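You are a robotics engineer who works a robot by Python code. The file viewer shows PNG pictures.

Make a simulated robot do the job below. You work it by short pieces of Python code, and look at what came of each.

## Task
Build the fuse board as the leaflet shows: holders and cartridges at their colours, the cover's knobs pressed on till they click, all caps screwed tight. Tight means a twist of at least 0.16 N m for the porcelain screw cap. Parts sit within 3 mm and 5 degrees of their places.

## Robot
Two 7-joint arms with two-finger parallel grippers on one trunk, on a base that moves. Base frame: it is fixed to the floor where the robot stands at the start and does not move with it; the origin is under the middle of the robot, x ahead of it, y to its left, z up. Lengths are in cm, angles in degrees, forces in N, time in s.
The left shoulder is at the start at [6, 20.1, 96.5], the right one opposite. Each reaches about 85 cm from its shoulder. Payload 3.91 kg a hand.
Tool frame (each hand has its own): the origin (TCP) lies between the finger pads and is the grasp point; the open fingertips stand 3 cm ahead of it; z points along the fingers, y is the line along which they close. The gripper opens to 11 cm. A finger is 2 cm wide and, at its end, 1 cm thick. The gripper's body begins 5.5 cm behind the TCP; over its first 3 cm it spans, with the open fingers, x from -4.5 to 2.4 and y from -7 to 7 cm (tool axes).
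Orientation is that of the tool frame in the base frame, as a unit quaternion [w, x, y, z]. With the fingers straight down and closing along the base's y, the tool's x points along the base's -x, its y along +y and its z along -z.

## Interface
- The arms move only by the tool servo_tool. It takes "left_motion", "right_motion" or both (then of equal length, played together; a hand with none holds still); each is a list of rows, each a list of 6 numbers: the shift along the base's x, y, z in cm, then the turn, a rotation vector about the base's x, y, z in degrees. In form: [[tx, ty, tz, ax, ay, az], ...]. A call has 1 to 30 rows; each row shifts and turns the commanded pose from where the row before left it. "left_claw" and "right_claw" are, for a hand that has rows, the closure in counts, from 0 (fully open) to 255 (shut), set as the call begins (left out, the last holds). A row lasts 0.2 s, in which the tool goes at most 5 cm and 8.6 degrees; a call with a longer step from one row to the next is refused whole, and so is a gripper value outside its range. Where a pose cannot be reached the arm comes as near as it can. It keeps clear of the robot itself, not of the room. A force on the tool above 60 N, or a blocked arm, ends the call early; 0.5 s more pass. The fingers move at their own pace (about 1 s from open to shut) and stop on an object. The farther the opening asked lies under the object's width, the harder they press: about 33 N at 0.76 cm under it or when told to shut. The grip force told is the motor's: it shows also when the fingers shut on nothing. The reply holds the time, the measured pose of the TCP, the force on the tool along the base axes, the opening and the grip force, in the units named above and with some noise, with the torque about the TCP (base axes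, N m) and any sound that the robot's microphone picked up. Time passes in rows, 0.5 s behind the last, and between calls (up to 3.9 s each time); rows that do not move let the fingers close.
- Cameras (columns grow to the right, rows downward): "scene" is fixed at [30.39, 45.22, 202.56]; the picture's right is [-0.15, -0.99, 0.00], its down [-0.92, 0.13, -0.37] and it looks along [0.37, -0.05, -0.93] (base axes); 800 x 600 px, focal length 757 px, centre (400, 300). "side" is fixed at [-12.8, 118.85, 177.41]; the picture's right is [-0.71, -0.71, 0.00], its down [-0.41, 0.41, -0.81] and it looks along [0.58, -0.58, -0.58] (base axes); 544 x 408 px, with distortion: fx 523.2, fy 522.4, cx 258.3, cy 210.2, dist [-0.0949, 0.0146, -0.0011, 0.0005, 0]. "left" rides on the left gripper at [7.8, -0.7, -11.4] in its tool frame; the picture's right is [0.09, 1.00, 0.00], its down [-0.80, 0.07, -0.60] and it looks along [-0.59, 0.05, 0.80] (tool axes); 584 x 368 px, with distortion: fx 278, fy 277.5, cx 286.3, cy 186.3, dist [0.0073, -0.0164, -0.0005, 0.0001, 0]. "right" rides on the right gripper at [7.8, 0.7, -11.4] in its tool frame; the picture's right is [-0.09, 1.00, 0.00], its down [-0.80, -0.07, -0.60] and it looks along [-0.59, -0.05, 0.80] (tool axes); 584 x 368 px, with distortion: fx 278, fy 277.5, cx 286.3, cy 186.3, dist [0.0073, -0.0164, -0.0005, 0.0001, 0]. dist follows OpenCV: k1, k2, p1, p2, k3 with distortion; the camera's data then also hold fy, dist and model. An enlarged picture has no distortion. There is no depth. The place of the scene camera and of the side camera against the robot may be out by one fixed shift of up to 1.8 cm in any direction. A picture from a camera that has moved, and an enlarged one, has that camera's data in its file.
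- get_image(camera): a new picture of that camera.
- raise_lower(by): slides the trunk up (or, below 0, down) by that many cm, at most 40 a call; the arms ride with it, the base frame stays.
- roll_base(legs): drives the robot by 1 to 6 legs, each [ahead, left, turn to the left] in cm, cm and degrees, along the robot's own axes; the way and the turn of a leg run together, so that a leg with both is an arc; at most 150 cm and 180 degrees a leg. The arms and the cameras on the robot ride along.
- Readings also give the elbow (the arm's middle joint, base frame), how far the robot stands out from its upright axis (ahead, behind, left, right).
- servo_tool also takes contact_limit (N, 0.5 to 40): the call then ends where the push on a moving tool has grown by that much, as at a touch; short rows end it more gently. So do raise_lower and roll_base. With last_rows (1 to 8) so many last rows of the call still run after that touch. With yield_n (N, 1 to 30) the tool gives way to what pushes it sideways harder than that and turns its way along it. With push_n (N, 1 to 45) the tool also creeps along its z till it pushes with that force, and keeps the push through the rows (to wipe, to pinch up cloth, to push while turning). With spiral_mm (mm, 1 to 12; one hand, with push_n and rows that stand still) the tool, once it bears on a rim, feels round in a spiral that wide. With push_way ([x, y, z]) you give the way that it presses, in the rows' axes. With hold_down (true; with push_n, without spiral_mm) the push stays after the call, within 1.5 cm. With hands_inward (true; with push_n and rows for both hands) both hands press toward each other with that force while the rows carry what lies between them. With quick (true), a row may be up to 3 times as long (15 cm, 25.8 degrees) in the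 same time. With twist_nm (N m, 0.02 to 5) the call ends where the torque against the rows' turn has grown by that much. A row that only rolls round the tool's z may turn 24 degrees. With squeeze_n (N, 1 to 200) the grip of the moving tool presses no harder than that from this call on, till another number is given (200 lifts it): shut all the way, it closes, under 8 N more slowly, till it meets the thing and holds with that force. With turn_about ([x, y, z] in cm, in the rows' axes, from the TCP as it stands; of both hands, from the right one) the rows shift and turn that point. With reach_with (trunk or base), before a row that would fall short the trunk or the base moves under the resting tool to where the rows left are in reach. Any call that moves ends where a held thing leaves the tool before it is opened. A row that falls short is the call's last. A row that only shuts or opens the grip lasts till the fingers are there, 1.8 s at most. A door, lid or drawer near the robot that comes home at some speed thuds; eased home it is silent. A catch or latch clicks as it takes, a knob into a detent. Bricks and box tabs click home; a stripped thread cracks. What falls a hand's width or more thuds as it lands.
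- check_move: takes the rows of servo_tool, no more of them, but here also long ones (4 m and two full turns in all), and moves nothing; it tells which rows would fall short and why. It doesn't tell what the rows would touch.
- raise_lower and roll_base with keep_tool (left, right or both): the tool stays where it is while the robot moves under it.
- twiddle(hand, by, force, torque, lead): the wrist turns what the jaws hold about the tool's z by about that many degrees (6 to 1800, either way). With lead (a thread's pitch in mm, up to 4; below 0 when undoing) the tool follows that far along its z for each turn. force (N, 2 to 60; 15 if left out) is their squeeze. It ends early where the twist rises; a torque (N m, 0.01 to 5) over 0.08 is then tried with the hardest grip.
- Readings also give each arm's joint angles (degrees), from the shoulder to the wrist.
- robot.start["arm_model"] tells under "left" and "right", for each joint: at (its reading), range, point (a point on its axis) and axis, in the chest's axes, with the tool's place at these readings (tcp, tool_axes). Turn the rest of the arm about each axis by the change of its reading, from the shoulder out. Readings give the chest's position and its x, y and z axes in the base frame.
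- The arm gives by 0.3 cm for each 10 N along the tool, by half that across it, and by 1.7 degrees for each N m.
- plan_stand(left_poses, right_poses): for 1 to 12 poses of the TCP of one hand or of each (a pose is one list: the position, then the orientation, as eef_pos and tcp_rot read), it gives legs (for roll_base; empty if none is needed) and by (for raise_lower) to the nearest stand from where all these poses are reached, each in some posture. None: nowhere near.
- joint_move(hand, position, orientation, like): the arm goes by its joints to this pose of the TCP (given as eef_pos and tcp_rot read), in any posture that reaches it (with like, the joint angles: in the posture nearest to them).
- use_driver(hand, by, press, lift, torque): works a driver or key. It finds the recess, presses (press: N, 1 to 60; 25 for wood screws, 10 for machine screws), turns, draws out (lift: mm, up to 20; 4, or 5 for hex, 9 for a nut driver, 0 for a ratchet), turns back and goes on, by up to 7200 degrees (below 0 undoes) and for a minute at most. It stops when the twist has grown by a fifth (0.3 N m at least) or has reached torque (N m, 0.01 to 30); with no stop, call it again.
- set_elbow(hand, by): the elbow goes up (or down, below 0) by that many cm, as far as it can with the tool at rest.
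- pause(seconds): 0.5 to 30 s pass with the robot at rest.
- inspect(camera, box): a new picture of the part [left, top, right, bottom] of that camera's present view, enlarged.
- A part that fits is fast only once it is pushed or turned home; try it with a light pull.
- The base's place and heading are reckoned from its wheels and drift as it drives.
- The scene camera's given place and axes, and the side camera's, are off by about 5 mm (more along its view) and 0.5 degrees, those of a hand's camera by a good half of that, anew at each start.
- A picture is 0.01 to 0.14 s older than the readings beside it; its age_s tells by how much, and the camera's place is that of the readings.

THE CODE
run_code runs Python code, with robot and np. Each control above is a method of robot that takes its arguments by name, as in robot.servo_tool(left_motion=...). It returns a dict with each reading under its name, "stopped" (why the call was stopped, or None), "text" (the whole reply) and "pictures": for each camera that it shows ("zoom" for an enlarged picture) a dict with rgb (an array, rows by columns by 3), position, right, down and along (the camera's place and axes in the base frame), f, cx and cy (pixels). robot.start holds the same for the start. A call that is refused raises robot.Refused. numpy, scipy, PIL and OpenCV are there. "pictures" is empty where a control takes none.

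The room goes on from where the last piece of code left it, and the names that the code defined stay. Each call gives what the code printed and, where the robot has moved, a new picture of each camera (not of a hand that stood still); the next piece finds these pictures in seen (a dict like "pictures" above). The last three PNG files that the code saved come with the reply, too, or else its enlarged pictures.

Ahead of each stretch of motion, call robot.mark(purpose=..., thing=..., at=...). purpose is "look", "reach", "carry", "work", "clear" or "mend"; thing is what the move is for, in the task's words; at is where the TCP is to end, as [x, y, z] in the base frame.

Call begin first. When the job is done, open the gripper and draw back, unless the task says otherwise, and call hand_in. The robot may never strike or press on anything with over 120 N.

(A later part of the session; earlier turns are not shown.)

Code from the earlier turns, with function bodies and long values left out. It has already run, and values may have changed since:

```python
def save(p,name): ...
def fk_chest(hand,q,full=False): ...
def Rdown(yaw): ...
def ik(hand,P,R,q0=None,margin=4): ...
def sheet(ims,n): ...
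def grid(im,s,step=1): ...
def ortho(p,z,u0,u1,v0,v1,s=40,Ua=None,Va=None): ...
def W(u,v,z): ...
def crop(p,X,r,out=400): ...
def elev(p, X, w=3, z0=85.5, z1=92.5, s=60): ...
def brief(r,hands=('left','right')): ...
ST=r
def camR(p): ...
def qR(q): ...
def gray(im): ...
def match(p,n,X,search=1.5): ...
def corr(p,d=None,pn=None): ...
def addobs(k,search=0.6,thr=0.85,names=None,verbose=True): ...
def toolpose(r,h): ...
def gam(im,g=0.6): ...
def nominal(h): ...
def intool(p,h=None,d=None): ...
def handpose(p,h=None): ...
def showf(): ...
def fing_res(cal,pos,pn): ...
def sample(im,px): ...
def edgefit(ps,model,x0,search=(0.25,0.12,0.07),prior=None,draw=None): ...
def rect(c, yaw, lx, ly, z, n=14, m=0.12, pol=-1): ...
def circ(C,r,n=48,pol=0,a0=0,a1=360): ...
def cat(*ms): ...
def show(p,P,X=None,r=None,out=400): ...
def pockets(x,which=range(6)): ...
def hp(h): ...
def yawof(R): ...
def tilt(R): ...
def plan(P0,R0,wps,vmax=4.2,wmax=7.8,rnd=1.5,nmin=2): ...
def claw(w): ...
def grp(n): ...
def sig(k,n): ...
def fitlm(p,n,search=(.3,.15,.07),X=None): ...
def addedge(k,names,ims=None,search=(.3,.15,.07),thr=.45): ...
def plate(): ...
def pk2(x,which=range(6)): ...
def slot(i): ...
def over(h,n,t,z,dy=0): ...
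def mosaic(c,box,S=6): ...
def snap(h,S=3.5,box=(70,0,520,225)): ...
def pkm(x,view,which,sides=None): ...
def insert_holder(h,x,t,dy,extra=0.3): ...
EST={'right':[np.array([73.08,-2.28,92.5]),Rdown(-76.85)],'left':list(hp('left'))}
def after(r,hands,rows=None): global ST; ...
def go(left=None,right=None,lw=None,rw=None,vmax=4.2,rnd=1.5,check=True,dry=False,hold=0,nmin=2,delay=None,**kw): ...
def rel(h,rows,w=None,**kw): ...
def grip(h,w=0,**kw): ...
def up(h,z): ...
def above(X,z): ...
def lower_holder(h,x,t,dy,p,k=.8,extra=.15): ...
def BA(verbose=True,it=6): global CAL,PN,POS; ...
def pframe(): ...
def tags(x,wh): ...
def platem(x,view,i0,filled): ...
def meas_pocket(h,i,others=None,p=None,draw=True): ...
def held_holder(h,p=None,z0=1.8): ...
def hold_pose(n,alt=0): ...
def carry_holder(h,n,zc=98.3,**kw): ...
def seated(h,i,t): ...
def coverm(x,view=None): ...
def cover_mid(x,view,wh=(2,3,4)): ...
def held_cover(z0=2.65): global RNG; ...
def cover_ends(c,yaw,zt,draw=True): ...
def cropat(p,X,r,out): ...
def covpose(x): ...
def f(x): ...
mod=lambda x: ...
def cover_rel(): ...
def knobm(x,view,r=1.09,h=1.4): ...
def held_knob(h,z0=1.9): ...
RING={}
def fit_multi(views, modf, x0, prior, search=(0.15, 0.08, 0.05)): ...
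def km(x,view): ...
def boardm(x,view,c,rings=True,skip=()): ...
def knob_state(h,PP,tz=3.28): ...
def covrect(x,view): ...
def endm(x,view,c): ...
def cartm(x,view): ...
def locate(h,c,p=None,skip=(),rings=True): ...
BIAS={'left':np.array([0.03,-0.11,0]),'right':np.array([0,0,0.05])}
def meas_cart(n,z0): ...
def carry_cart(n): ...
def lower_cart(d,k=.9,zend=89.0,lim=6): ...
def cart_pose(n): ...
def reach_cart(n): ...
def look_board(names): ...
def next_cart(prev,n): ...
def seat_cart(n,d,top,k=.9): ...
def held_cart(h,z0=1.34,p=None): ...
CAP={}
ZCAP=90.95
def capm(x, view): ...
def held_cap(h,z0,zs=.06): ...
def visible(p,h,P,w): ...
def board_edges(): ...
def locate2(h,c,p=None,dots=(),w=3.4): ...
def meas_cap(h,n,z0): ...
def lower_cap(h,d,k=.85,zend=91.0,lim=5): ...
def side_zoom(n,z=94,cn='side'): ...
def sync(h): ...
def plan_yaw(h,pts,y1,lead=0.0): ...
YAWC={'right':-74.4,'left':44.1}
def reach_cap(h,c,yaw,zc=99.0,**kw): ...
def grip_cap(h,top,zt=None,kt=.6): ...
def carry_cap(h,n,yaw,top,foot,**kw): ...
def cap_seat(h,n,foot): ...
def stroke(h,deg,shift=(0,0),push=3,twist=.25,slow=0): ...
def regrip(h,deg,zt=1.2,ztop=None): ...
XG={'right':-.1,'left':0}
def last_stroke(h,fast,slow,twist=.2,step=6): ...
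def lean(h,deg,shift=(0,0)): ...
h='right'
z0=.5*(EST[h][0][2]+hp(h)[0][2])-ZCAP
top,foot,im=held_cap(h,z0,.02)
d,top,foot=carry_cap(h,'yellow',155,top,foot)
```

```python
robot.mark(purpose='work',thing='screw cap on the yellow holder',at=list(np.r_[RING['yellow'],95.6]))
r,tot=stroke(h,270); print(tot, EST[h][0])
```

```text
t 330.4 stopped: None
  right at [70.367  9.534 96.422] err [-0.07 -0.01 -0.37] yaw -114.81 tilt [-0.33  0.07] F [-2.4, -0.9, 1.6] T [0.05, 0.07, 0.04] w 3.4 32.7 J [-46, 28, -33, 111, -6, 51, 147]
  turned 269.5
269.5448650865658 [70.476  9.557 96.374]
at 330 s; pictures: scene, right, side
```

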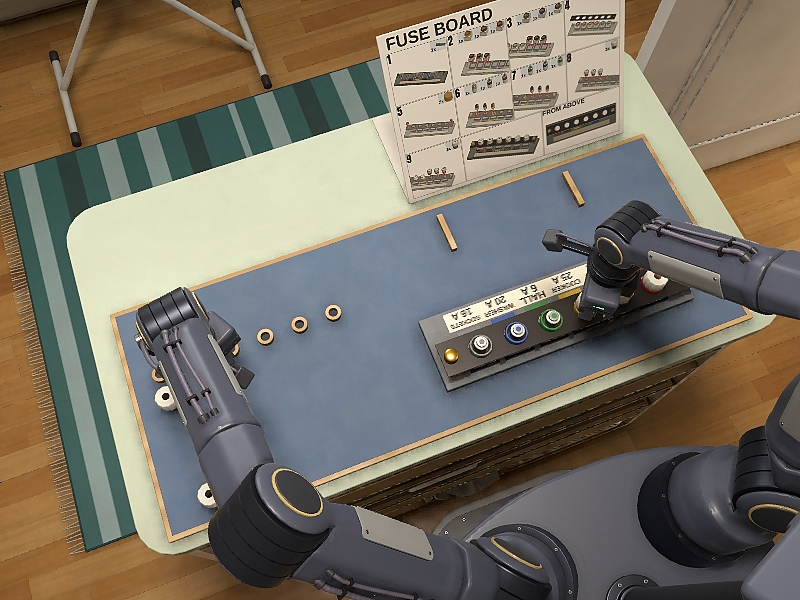

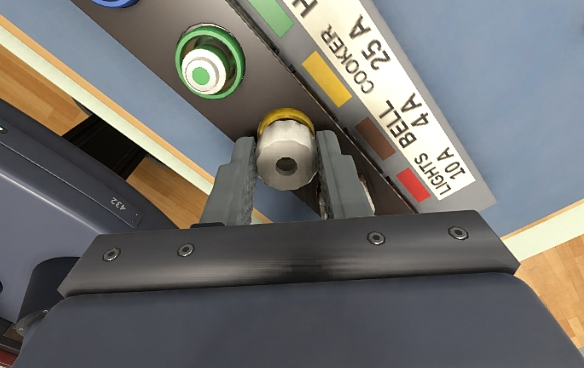

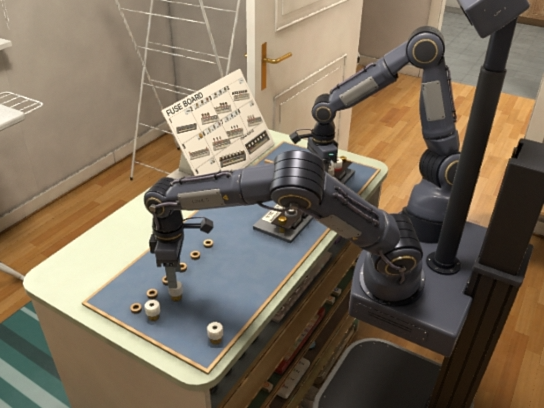

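```python
for k in range(2):
    regrip(h,270,ztop=95.5-tot/1000); r,dn=stroke(h,270); tot+=dn; print('total',tot)
    if r['stopped']: break
```

```text
t 331.2 stopped: None
  right at [70.442  9.56  96.39 ] err [-0.03  0.    0.  ] yaw -114.88 tilt [-0.09  0.05] F [-0.5, 0.0, 0.4] T [0.01, 0.01, -0.01] w 4.28 0.0 J [-46, 28, -33, 111, -6, 51, 147]
t 334.2 stopped: None
  right at [70.493  9.461 96.375] err [ 0.02 -0.11  0.01] yaw 155.00 tilt [-0.26 -0.01] F [0.4, 0.9, -0.4] T [-0.03, 0.0, 0.03] w 4.28 0.0 J [-1, 26, 23, 111, -34, 58, -98]
  cap in open fingers [-0.278  0.087  1.145] inl 0.92
t 335.2 stopped: None
  right at [70.306  9.389 96.284] err [-0.07 -0.13 -0.15] yaw 155.08 tilt [-0.31 -0.13] F [1.1, -0.2, 0.4] T [0.0, -0.02, -0.04] w 3.39 32.9 J [-1, 26, 23, 111, -34, 58, -98]
t 338.6 stopped: None
  right at [70.244  9.424 95.977] err [-0.11 -0.02 -0.43] yaw -115.24 tilt [ 0.15 -0.28] F [1.2, -2.3, 1.0] T [-0.12, -0.06, 0.02] w 3.39 32.7 J [-47, 28, -34, 111, -5, 50, 147]
  turned 270.3
total 539.8674471810835
t 339.1 stopped: None
  right at [70.235  9.592 95.966] err [-0.08  0.12  0.02] yaw -115.22 tilt [ 0.1 -0.4] F [0.6, -0.2, 0.1] T [0.0, 0.01, 0.02] w 4.27 0.1 J [-47, 29, -34, 111, -5, 50, 147]
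t 342.4 stopped: None
  right at [70.323  9.445 96.   ] err [ 0.04 -0.06  0.03] yaw 155.21 tilt [-0.19  0.27] F [0.3, -0.1, 0.6] T [0.01, -0.03, -0.01] w 4.27 0.2 J [-1, 26, 23, 111, -34, 58, -98]
  cap in open fingers [-0.147 -0.063  1.04 ] inl 0.92
t 343.3 stopped: None
  right at [70.289  9.485 96.108] err [-0.   -0.05  0.02] yaw 155.13 tilt [-0.26  0.07] F [0.7, 0.1, 0.6] T [0.04, -0.03, -0.01] w 3.39 32.6 J [-1, 26, 23, 111, -34, 58, -98]
t 346.7 stopped: None
  right at [70.351  9.522 95.803] err [ 0.06  0.01 -0.33] yaw -115.18 tilt [-0.22 -0.08] F [0.4, -0.9, 1.8] T [-0.16, 0.01, 0.03] w 3.39 32.5 J [-47, 29, -35, 111, -4, 50, 146]
  turned 270.3
total 810.1802803237335
at 347 s; pictures: scene, right, side, a.png
```

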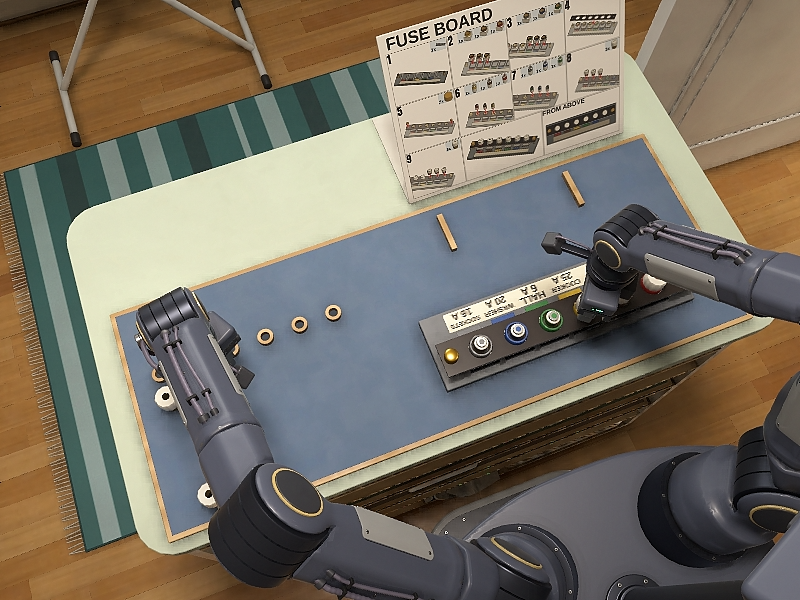

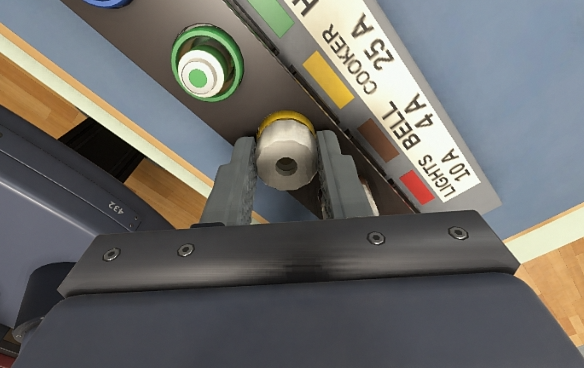

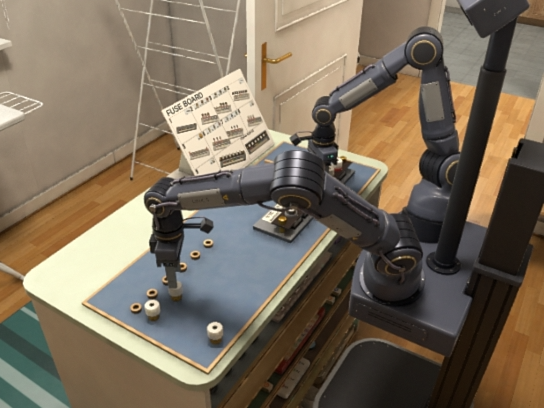

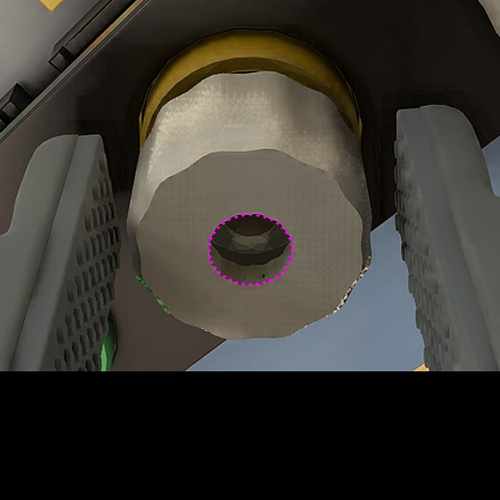

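```python
regrip(h,270,ztop=95.5-tot/1000); r,dn=stroke(h,267,slow=52,twist=.4); tot+=dn; print('total',tot,'torque',r[h+'_torque'])
```

```text
t 347.4 stopped: None
  right at [70.388  9.54  95.722] err [ 0.07  0.02 -0.04] yaw -115.12 tilt [-0.24 -0.23] F [1.0, -0.5, 0.3] T [0.0, -0.03, -0.01] w 4.3 0.1 J [-47, 29, -35, 111, -4, 50, 146]
t 350.3 stopped: None
  right at [70.38   9.55  95.834] err [0.06 0.01 0.1 ] yaw 155.47 tilt [-0.23  0.02] F [0.0, 0.3, -0.2] T [0.0, 0.03, -0.01] w 4.3 0.0 J [-1, 27, 23, 111, -34, 58, -98]
  cap in open fingers [-0.16   0.022  1.144] inl 0.95
t 351.6 stopped: None
  right at [70.259  9.567 95.823] err [-0.09  0.04  0.06] yaw 155.09 tilt [-0.22  0.01] F [0.4, -0.3, -0.1] T [0.02, -0.01, -0.04] w 3.38 32.9 J [-1, 27, 23, 111, -34, 57, -97]
t 356.4 stopped: None
  right at [70.221  9.426 95.517] err [-0.11 -0.08 -0.41] yaw -111.42 tilt [ 0.02 -0.28] F [1.3, -2.9, 4.7] T [-0.16, 0.0, 0.29] w 3.38 33.3 J [-47, 29, -35, 112, -4, 49, 142]
  turned 266.5
total 1076.6823564691854 torque [-0.16, 0.0, 0.29]
at 356 s; pictures: scene, right, side, a.png
```

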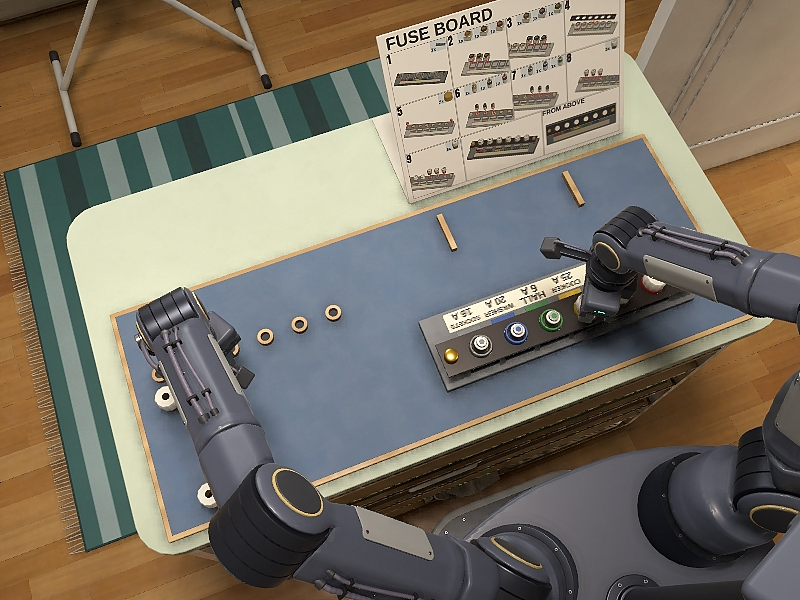

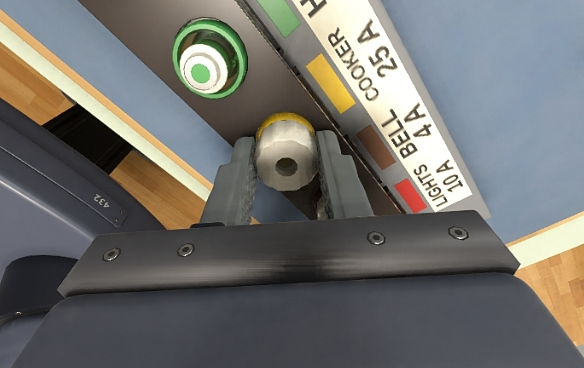

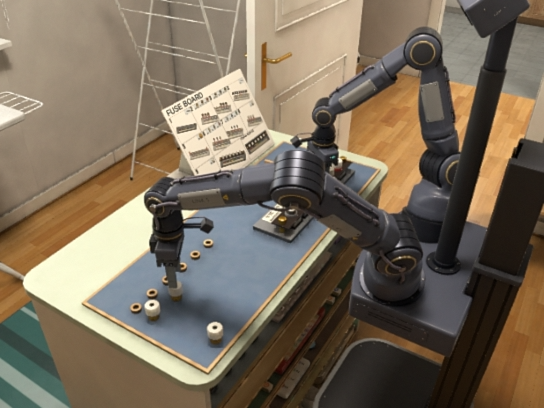

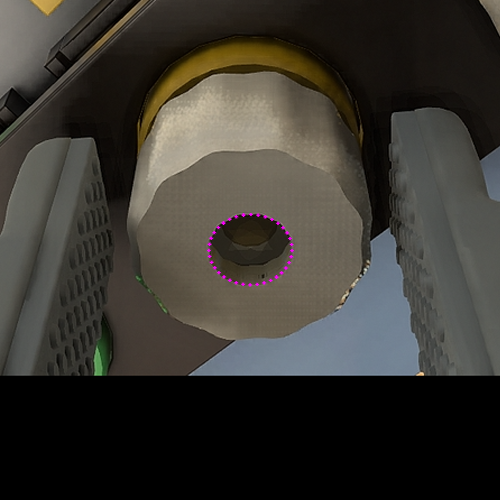

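```python
am=robot.start['arm_model']['left']
print({k:(v if k in('tcp',) else None) for k,v in am.items()} if isinstance(am,dict) else am)
try:
    print([j['range'] for j in am['joints']])
except Exception as e: print(am)
P=EST['left'][0]
for n in ('green','grey'):
  for y0 in (103,90,75,60,45):
    X=np.r_[RING[n],99.8]; rows=[[0,0,5,0,0,0]]; D=(X-P-[0,0,5])/6
    rows+=[[*D,0,0,(y0-44)/6]]*6+[[0,0,-3.5,0,0,0]]+[[0,0,0,0,0,-30]]*10
    c=robot.check_move(left_motion=rows); print(n,y0,c['text'][:400])
```

```text
{'at': None, 'range': None, 'point': None, 'axis': None, 'slides': None, 'tcp': [24.04, 37.34, 25.23], 'tool_axes': None}
{'at': [59.53, -19.89, 30.98, 73.57, -8.0, 113.48, -33.05], 'range': [[-129.0, 129.0], [-84.0, 118.0], [-147.0, 147.0], [2.0, 152.0], [-164.0, 164.0], [-115.0, 115.0], [-172.0, 172.0]], 'point': [[5.92, 14.63, -15.09], [5.91, 20.14, 0.03], [4.15, 20.62, 10.0], [0.04, 21.73, 33.28], [7.71, 26.73, 37.26], [24.02, 37.34, 45.73], [24.02, 37.34, 38.73]], 'axis': [[-0.0009, 0.3429, 0.9394], [-0.8617, 0.4763, -0.1747], [0.1735, -0.047, -0.9837], [-0.4934, 0.8603, -0.1281], [-0.7685, -0.5001, -0.3992], [-0.5453, 0.8382, -0.0005], [-0.0009, 0.0, 1.0]], 'slides': [False, False, False, False, False, False, False], 'tcp': [24.04, 37.34, 25.23], 'tool_axes': [[-1.0, 0.0001, -0.0009], [0.0001, 1.0, 0.0], [0.0009, 0.0, -1.0]]}
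green 103 left hand would fall short: row 7, 8, 9, 10, 11, 12, 13, 14, 15, 16, 17, 18 (row 7: the arm would meet the other arm; short by 8.7 cm and 10.0 degrees; the last pose is in reach with the trunk moved by -30.0 cm; with reach_with the robot looks for a place from which the rows are in reach)
green 90 left hand would fall short: row 7, 8, 9, 10, 11, 12, 13, 14, 15, 16, 17, 18 (row 7: the arm would meet the other arm; short by 8.7 cm and 8.0 degrees; the last pose is in reach with the trunk moved by -30.0 cm; with reach_with the robot looks for a place from which the rows are in reach)
green 75 left hand would fall short: row 7, 8, 9, 10, 11, 12, 13, 14, 15, 16, 17, 18 (row 7: the arm would meet the other arm; short by 7.5 cm and 5.0 degrees; the last pose is in reach with the trunk moved by -30.0 cm; with reach_with the robot looks for a place from which the rows are in reach)
green 60 left hand would fall short: row 7, 8, 9, 10, 11, 12, 13, 14, 15, 16, 17, 18 (row 7: the arm would meet the other arm; short by 3.7 cm and 1.0 degrees; the last pose is in reach with the trunk moved by -25.0 cm; with reach_with the robot looks for a place from which the rows are in reach)
green 45 left hand would fall short: row 7, 8, 9, 10, 11, 12, 13, 14, 15, 16, 17, 18 (row 7: the arm would meet the other arm; short by 4.1 cm and 0.0 degrees; the last pose is in reach with the trunk moved by -20.0 cm; with reach_with the robot looks for a place from which the rows are in reach)
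grey 103 every row is in reach
grey 90 every row is in reach
grey 75 every row is in reach
grey 60 every row is in reach
grey 45 left hand would fall short: row 18 (row 18: joint 6, 7 at its end (1 is at the shoulder); short by 0.0 cm and 12.0 degrees; another posture of the arm reaches the last pose; with reach_with the robot looks for a place from which the rows are in reach)
at 356 s; pictures: scene, side
```

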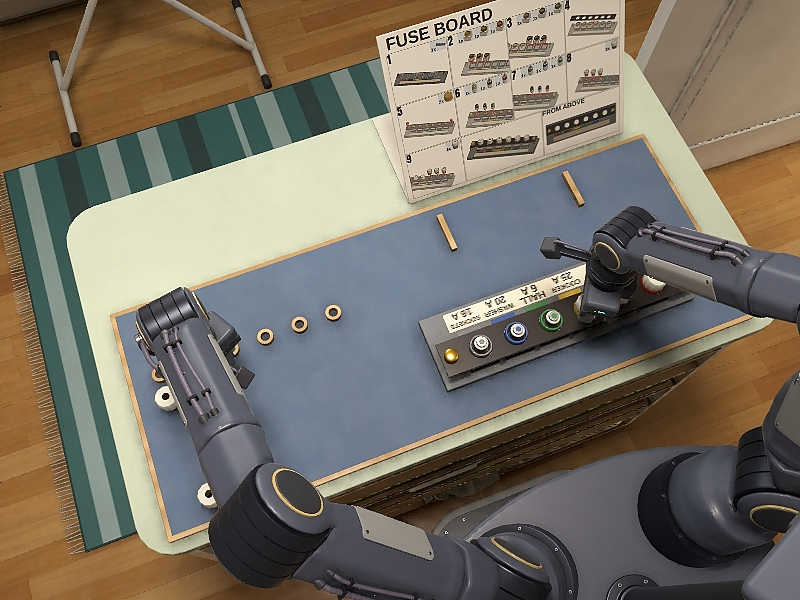

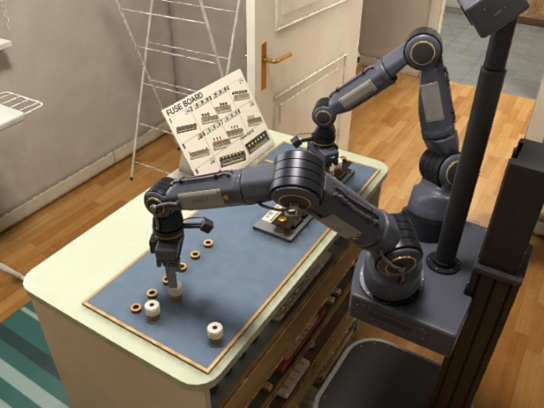

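```python
h='right'; PK=W(66,-40,105); print(PK)
robot.mark(purpose='clear',thing='screw cap on the yellow holder',at=list(PK))
r=grip(h,4.7); sync(h); P=EST[h][0]
go(right=[(np.array(above(P,101.0)),yawof(EST[h][1])),(np.array(PK),-60)],rnd=2.0); YAWC[h]=-60
P=EST['left'][0]
for n in ('green','blue'):
  for y0 in (103,90,75):
    X=np.r_[RING[n],99.8]; rows=[[0,0,5,0,0,0]]; D=(X-P-[0,0,5])/6
    rows+=[[*D,0,0,(y0-44)/6]]*6+[[0,0,-3.5,0,0,0]]+[[0,0,0,0,0,-30]]*10+[[0,0,0,0,0,30]]*10
    c=robot.check_move(left_motion=rows); print(n,y0,c['text'][:400])
```

```text
[ 73.179 -24.512 105.   ]
t 357.7 stopped: None
  right at [70.246  9.463 95.483] err [-0.06 -0.09  0.1 ] yaw -111.35 tilt [-0.02 -0.44] F [-0.5, 0.5, 0.4] T [0.01, 0.02, 0.01] w 4.7 0.1 J [-47, 30, -35, 112, -4, 49, 142]
t 360.8 stopped: None
  right at [ 73.166 -24.453 105.009] err [-0.01  0.06  0.01] yaw -60.66 tilt [-0.49  0.44] F [0.0, 0.0, -0.1] T [0.0, 0.0, -0.01] w 4.7 0.1 J [-14, 7, -49, 95, -12, 70, 43]
green 103 every row is in reach
green 90 every row is in reach
green 75 every row is in reach
blue 103 every row is in reach
blue 90 every row is in reach
blue 75 every row is in reach
at 361 s; pictures: scene, right, side
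```

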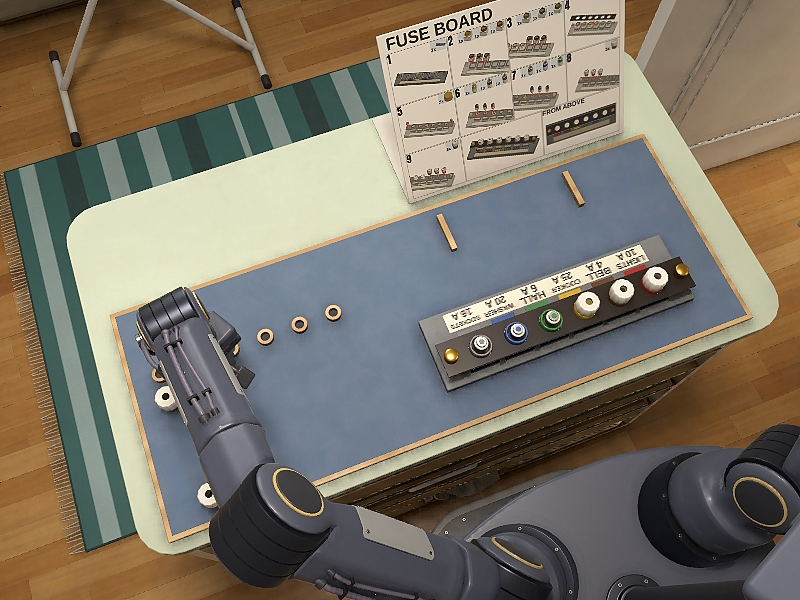

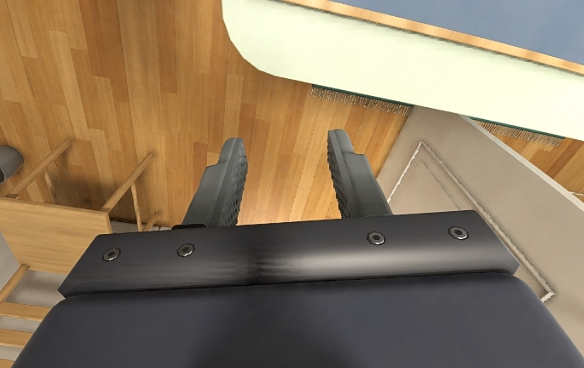

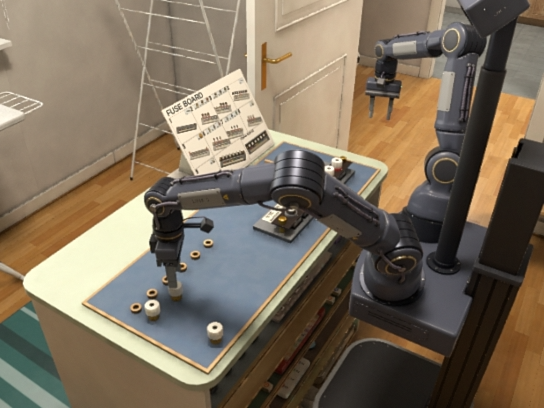

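```python
h='left'; sync(h); print(EST[h][0], yawof(EST[h][1]))
X=np.r_[CAP['B'][0][:2],ZCAP+1.2]+[.03,-.08,0]; robot.mark(purpose='reach',thing='screw cap',at=list(X))
go(left=[(X,44.1)],hold=1,nmin=3); YAWC[h]=44.1
z0=.5*(EST[h][0][2]+hp(h)[0][2])-ZCAP; top,foot,im=held_cap(h,z0,.02); save(im,'a.png')
```

```text
[66.789 67.468 95.935] 43.820869470022444
t 361.7 stopped: None
  left at [66.564 67.724 92.108] err [-0.05  0.03 -0.05] yaw 43.73 tilt [-0.24 -0.13] F [0.1, 0.3, 0.2] T [-0.02, 0.03, 0.03] w 4.69 0.0 J [39, 36, 20, 77, -33, 64, 21]
cap top [-0.195  0.06   1.153] foot [-0.213  0.073  5.353] inl 0.93
at 362 s; pictures: scene, left, side, a.png
```

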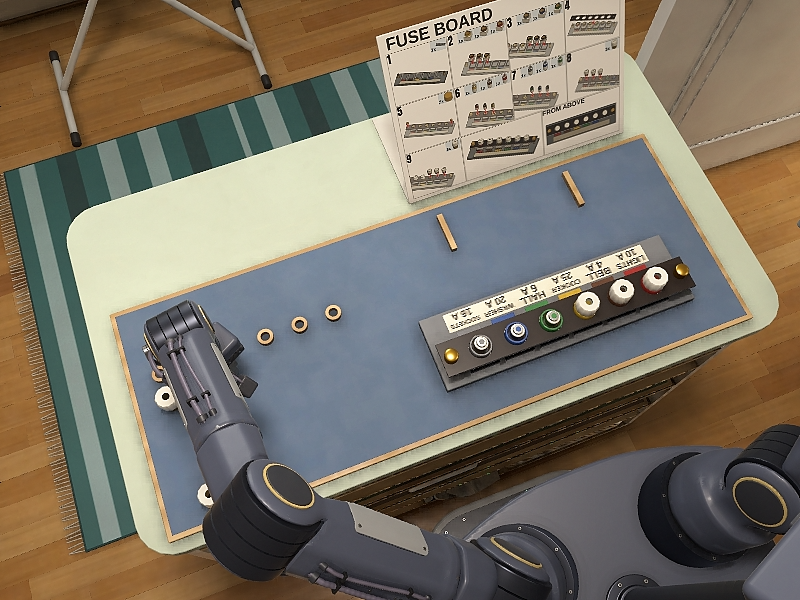

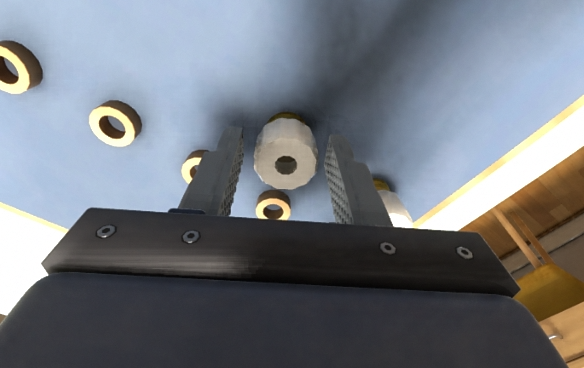

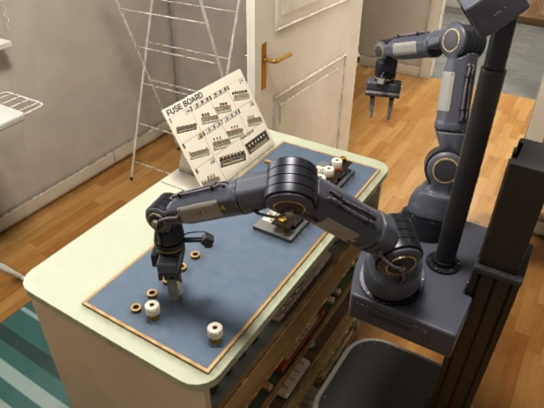

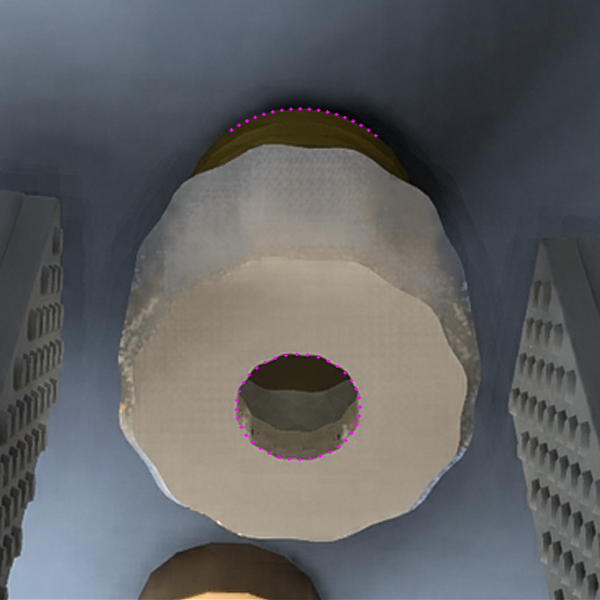

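```python
r=grip_cap(h,top,1.15)
z0=.5*(EST[h][0][2]+hp(h)[0][2])-ZCAP; top,foot,im=held_cap(h,z0,.02); save(im,'a.png')
```

```text
t 363.0 stopped: None
  left at [66.636 67.923 92.143] err [-0.03  0.07  0.02] yaw 44.12 tilt [-0.32 -0.26] F [-1.2, 0.6, -0.5] T [0.01, 0.03, 0.02] w 3.4 33.2 J [39, 36, 20, 76, -33, 65, 21]
cap top [ 0.037 -0.001  1.176] foot [0.012 0.018 5.375] inl 0.93
at 363 s; pictures: scene, left, side, a.png
```

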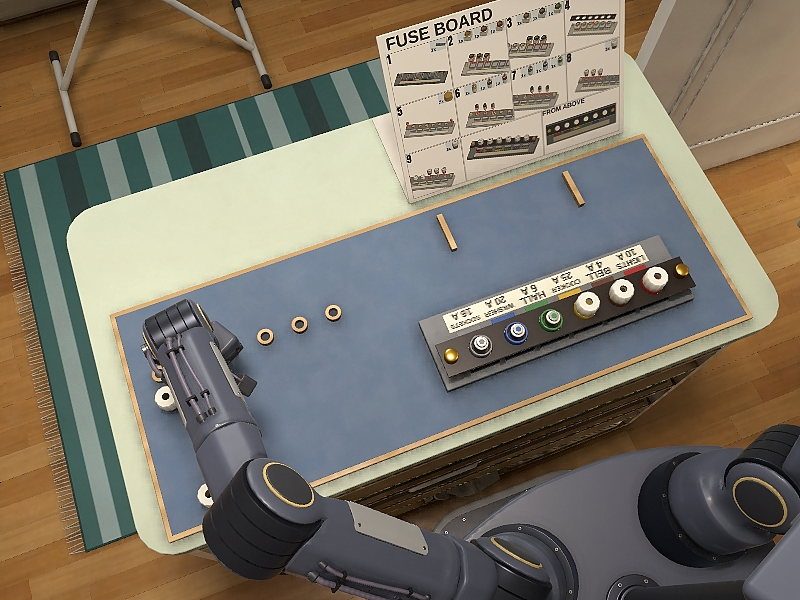

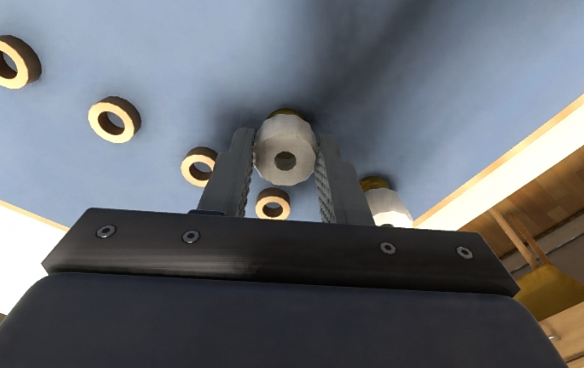

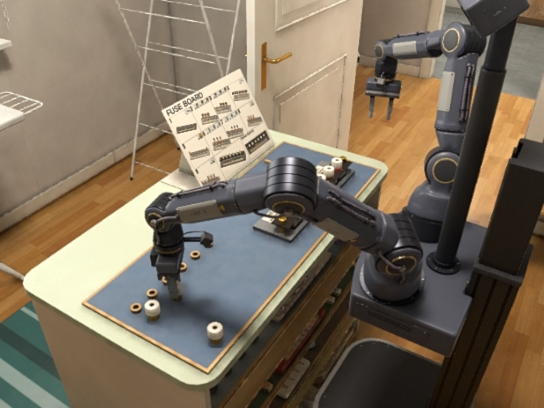

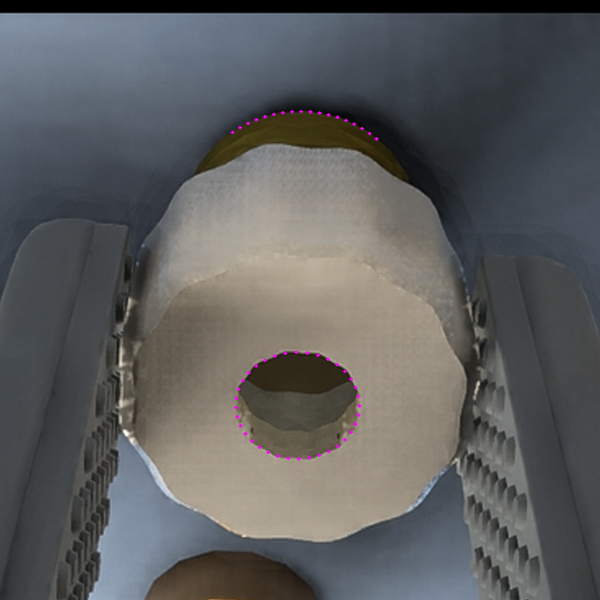

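```python
d,top,foot=carry_cap(h,'green',100,top,foot)
print(ST['left_elbow'], [ (k,v) for k,v in ST.items() if 'allow' in k])
```

```text
t 367.8 stopped: None
  left at [69.104 15.09  99.666] err [ 0.08  0.01 -0.05] yaw 99.82 tilt [0.14 0.21] F [-0.5, 0.2, -0.2] T [-0.01, 0.01, -0.04] w 3.4 32.6 J [-26, 41, 22, 92, -31, 68, 149]
board seen shifted by [ 0.014  0.026  0.089 -0.055] inl 0.79 134 label check [0.004 0.001] 2
cap top [0.037 0.004 1.176] foot [0.025 0.023 5.376] inl 0.92
foot minus holder axis [ 0.123 -0.123 94.188] top minus axis [ 0.133 -0.147 98.388]
[49.54, 37.23, 131.98] [("left joints allow a turn about the tool's z of", [340.0, -90.0])]
at 368 s; pictures: scene, left, side, a.png
```

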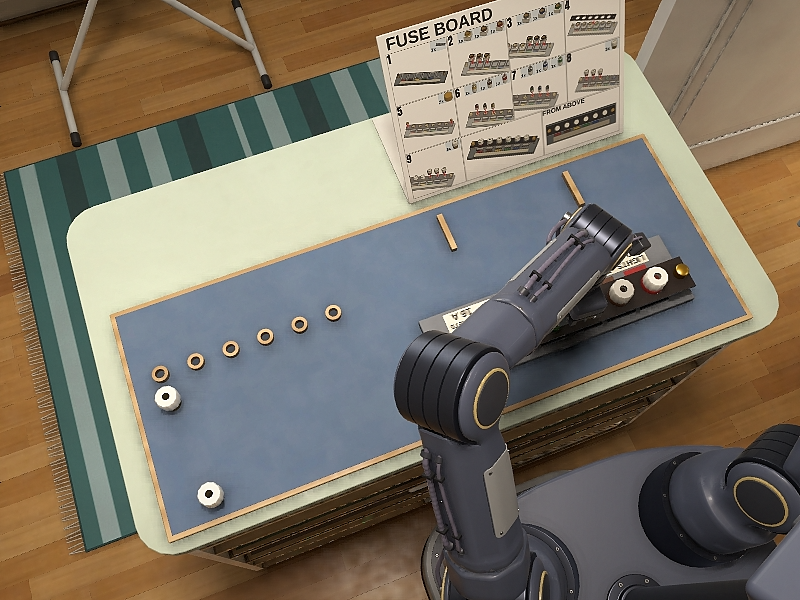

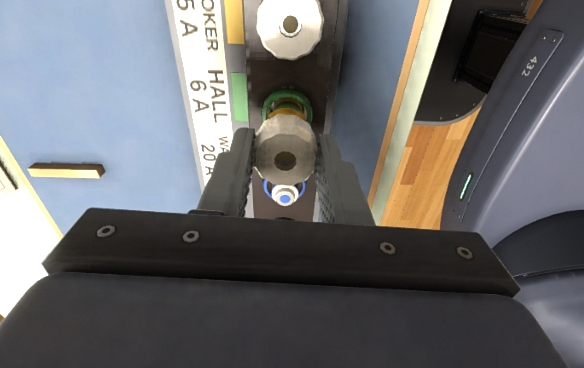

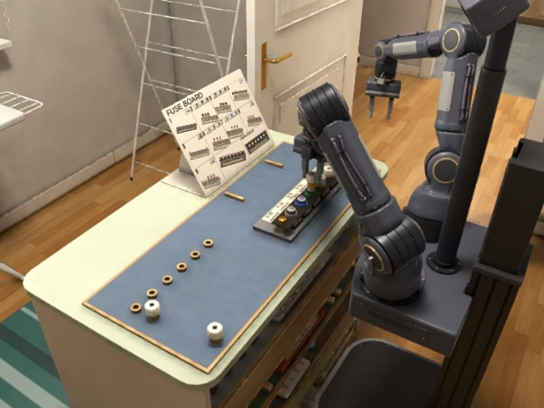

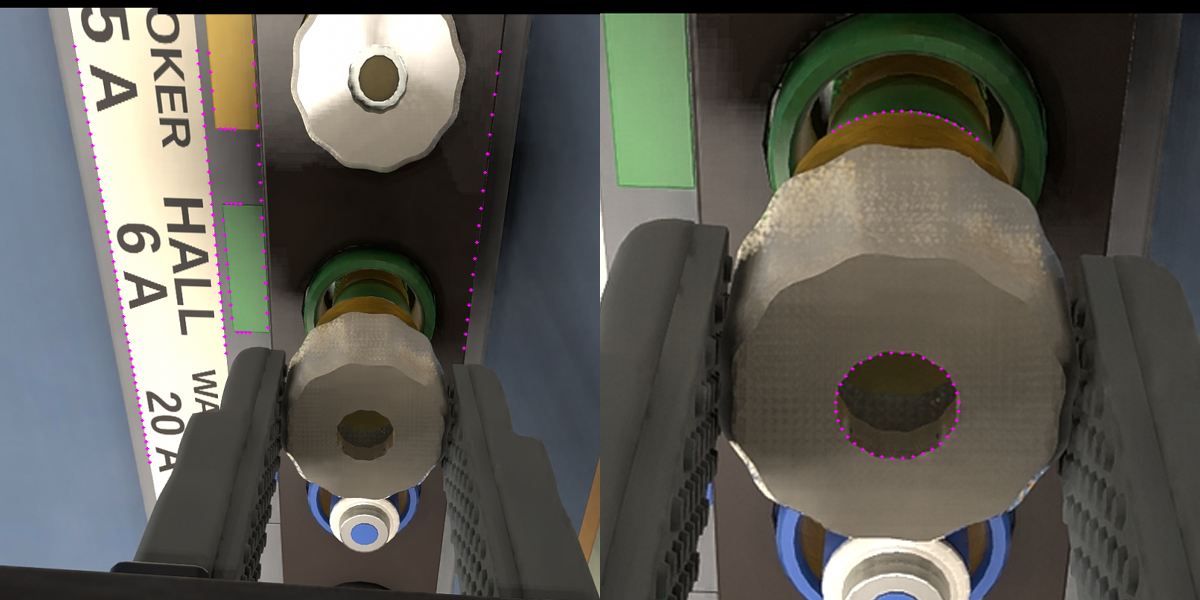

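```python
r=lower_cap(h,d,k=.7); e=cap_seat(h,'green',foot)
```

```text
t 370.8 stopped: stopped in row 11 (left hand): the force on the tool changed by as much as was asked; the 
  left at [69.008 15.316 96.696] err [0.06 0.15 0.19] yaw 99.94 tilt [0.06 0.03] F [-1.2, 0.4, -0.5] T [-0.05, 0.05, 0.0] w 3.4 33.4 J [-25, 43, 21, 95, -32, 63, 150]
board seen shifted by [0.111 0.039 0.069 0.052] inl 0.72 127 label check [0.004 0.002] 2
foot minus axis [-0.023  0.088 91.287]
at 371 s; pictures: scene, left, side, a.png
```

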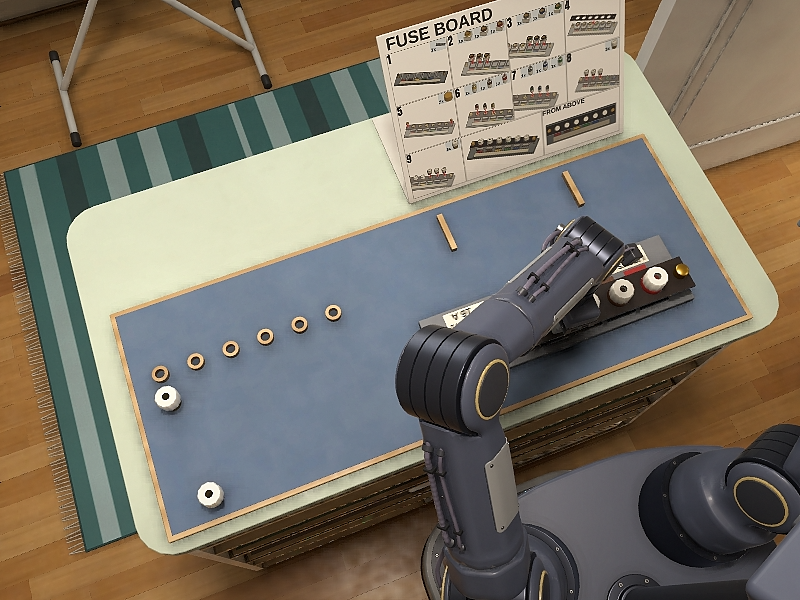

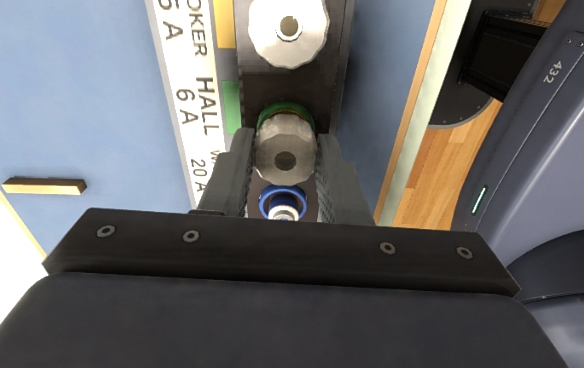

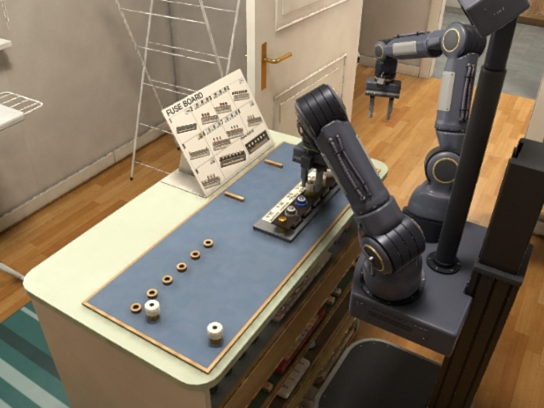

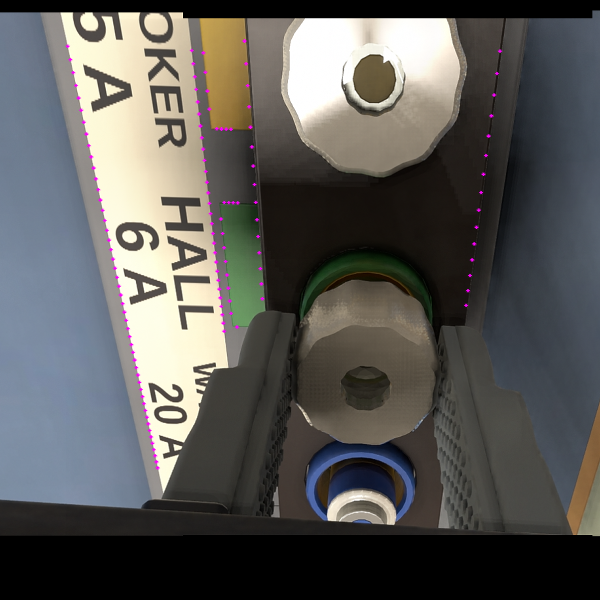

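```python
robot.mark(purpose='work',thing='screw cap on the green holder',at=list(np.r_[RING['green'],95.6]))
r,tot=stroke(h,270,shift=(0.01,-0.04)); print(tot, EST[h][0])
```

```text
t 374.1 stopped: None
  left at [68.846 15.23  96.44 ] err [-0.11  0.12 -0.31] yaw -169.79 tilt [-0.17  0.06] F [-1.7, -0.7, 1.4] T [-0.04, -0.04, 0.05] w 3.4 32.6 J [-2, 60, 61, 95, -61, 83, -101]
  turned 269.7
269.72591955644975 [68.947 15.158 96.398]
at 374 s; pictures: scene, left, side
```

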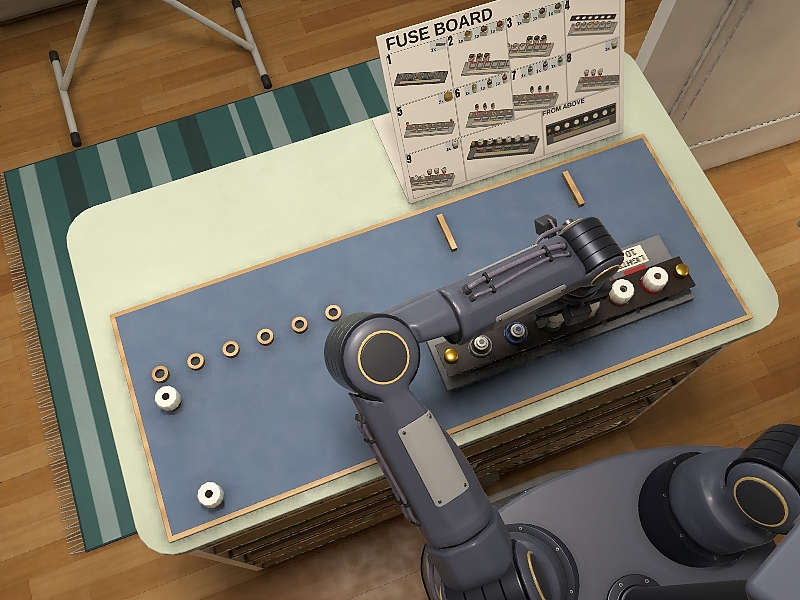

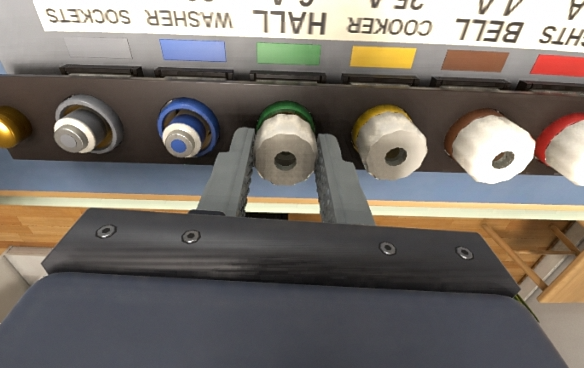

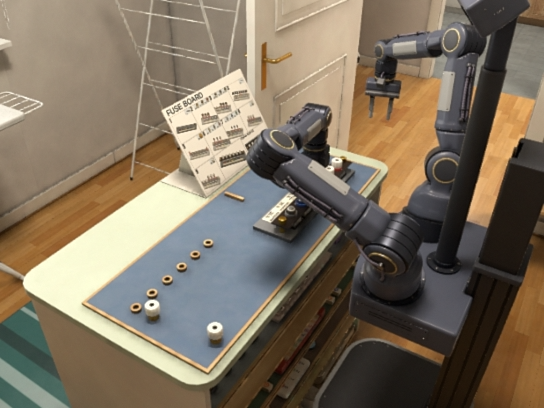

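```python
for k in range(2):
    regrip(h,270,ztop=95.5-tot/1000); r,dn=stroke(h,270); tot+=dn; print('total',tot)
    if r['stopped']: break
```

```text
t 374.9 stopped: None
  left at [68.959 15.291 96.32 ] err [ 0.02  0.13 -0.06] yaw -169.84 tilt [-0.17  0.08] F [-0.4, 0.3, -0.5] T [0.0, 0.01, 0.01] w 4.31 0.1 J [-2, 60, 61, 95, -61, 83, -101]
t 378.0 stopped: None
  left at [68.953 15.22  96.365] err [-0.    0.03 -0.02] yaw 100.03 tilt [-0.13  0.19] F [0.1, -0.6, 0.1] T [-0.02, 0.0, 0.01] w 4.31 0.0 J [-32, 42, 11, 95, -26, 60, 145]
  cap in open fingers [-0.126 -0.029  1.135] inl 0.95
t 379.2 stopped: None
  left at [68.958 15.401 96.422] err [-0.03  0.14 -0.  ] yaw 100.01 tilt [-0.09  0.3 ] F [2.2, -1.5, 0.2] T [-0.06, -0.09, 0.0] w 3.4 33.1 J [-32, 42, 11, 95, -26, 60, 145]
t 382.6 stopped: None
  left at [68.975 15.369 96.167] err [ 0.05  0.1  -0.31] yaw -169.95 tilt [-0.19 -0.26] F [-1.6, -3.7, 2.1] T [-0.16, 0.01, 0.04] w 3.4 33.4 J [-3, 57, 57, 95, -58, 79, -103]
  turned 270.0
total 539.6922733250954
t 384.2 stopped: None
  left at [68.963 15.302 96.252] err [ 0.01 -0.03  0.15] yaw -170.42 tilt [-0.53 -0.4 ] F [0.2, 0.1, 0.0] T [-0.04, -0.02, 0.01] w 4.32 0.0 J [-3, 57, 57, 95, -58, 79, -104]
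t 387.2 stopped: None
  left at [68.909 15.201 96.157] err [-0.06 -0.13 -0.01] yaw 100.24 tilt [-0.19  0.14] F [0.9, 0.8, 0.5] T [-0.02, 0.0, 0.01] w 4.32 0.2 J [-39, 42, 1, 95, -19, 58, 140]
  cap in open fingers [-0.139 -0.027  1.197] inl 0.97
t 388.4 stopped: None
  left at [68.966 15.515 96.053] err [ 0.02  0.14 -0.11] yaw 100.14 tilt [0.02 0.36] F [0.5, 0.8, 0.5] T [0.04, -0.02, -0.01] w 3.4 32.6 J [-39, 42, 1, 95, -19, 58, 140]
t 391.8 stopped: None
  left at [68.884 15.332 95.862] err [-0.05 -0.04 -0.32] yaw -170.18 tilt [-0.17 -0.03] F [-0.7, -2.1, 2.2] T [-0.01, 0.01, 0.02] w 3.4 33.0 J [-6, 54, 52, 95, -55, 76, -105]
  turned 270.3
total 810.0081551189996
at 392 s; pictures: scene, left, side, a.png
```

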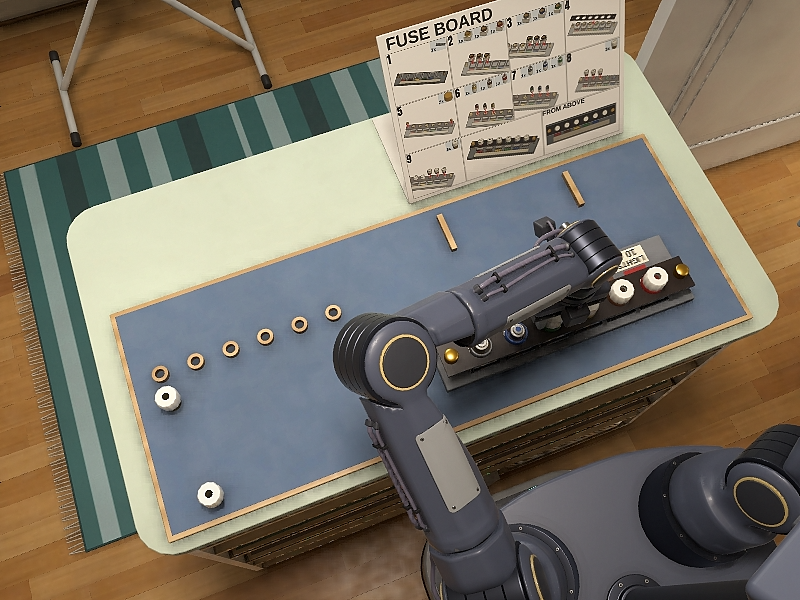

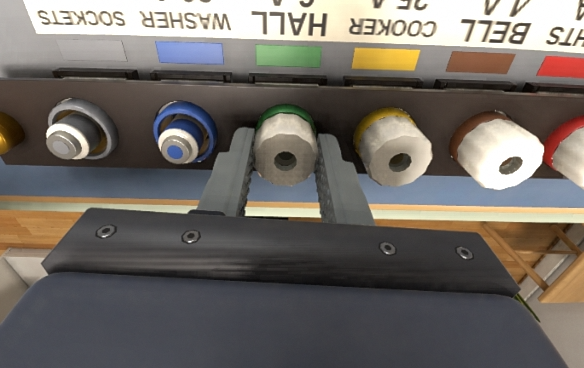

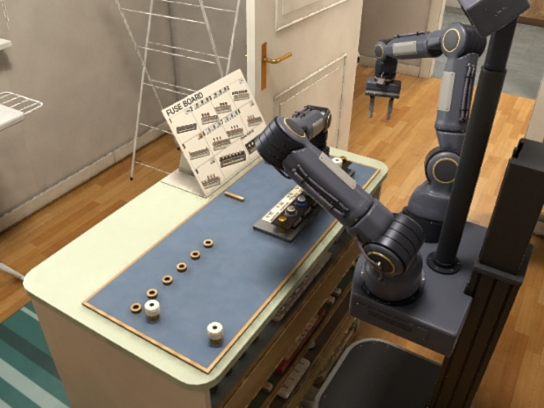

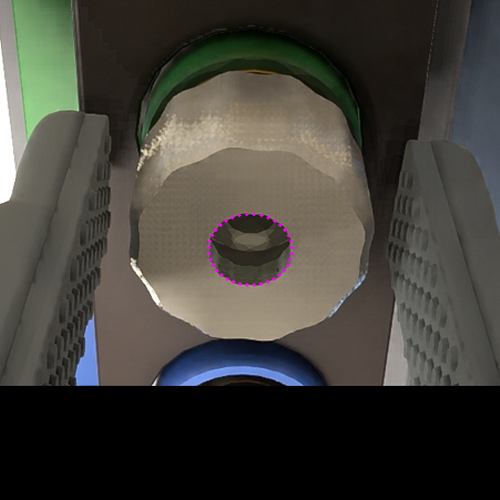

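```python
XG['left']=-0.08
regrip(h,270,ztop=95.5-tot/1000); r,dn=stroke(h,267,slow=52,twist=.4); tot+=dn; print('total',tot,'torque',r[h+'_torque'])
```

```text
t 392.7 stopped: None
  left at [68.995 15.488 95.712] err [ 0.04  0.1  -0.09] yaw -169.78 tilt [-0.18 -0.  ] F [0.6, -0.9, 0.1] T [-0.01, -0.02, 0.02] w 4.3 0.0 J [-6, 54, 52, 96, -55, 76, -105]
t 395.9 stopped: None
  left at [68.95  15.372 95.743] err [-0.   -0.07 -0.03] yaw 100.21 tilt [-0.35  0.25] F [-0.2, 0.4, 0.2] T [-0.02, -0.01, -0.02] w 4.3 0.1 J [-44, 42, -6, 95, -14, 57, 136]
  cap in open fingers [-0.016 -0.037  1.051] inl 0.97
t 396.9 stopped: None
  left at [69.027 15.307 95.789] err [ 0.02 -0.05 -0.11] yaw 100.13 tilt [0.13 0.18] F [1.4, -1.8, 1.2] T [-0.06, -0.03, 0.0] w 3.42 32.8 J [-44, 42, -6, 95, -14, 56, 136]
t 401.9 stopped: None
  left at [68.929 15.233 95.486] err [-0.04 -0.08 -0.46] yaw -166.55 tilt [-0.22 -0.09] F [-1.6, -3.6, 4.0] T [-0.21, -0.03, 0.31] w 3.42 32.9 J [-8, 52, 47, 95, -52, 73, -103]
  turned 266.7
total 1076.687808409796 torque [-0.21, -0.03, 0.31]
at 402 s; pictures: scene, left, side, a.png
```

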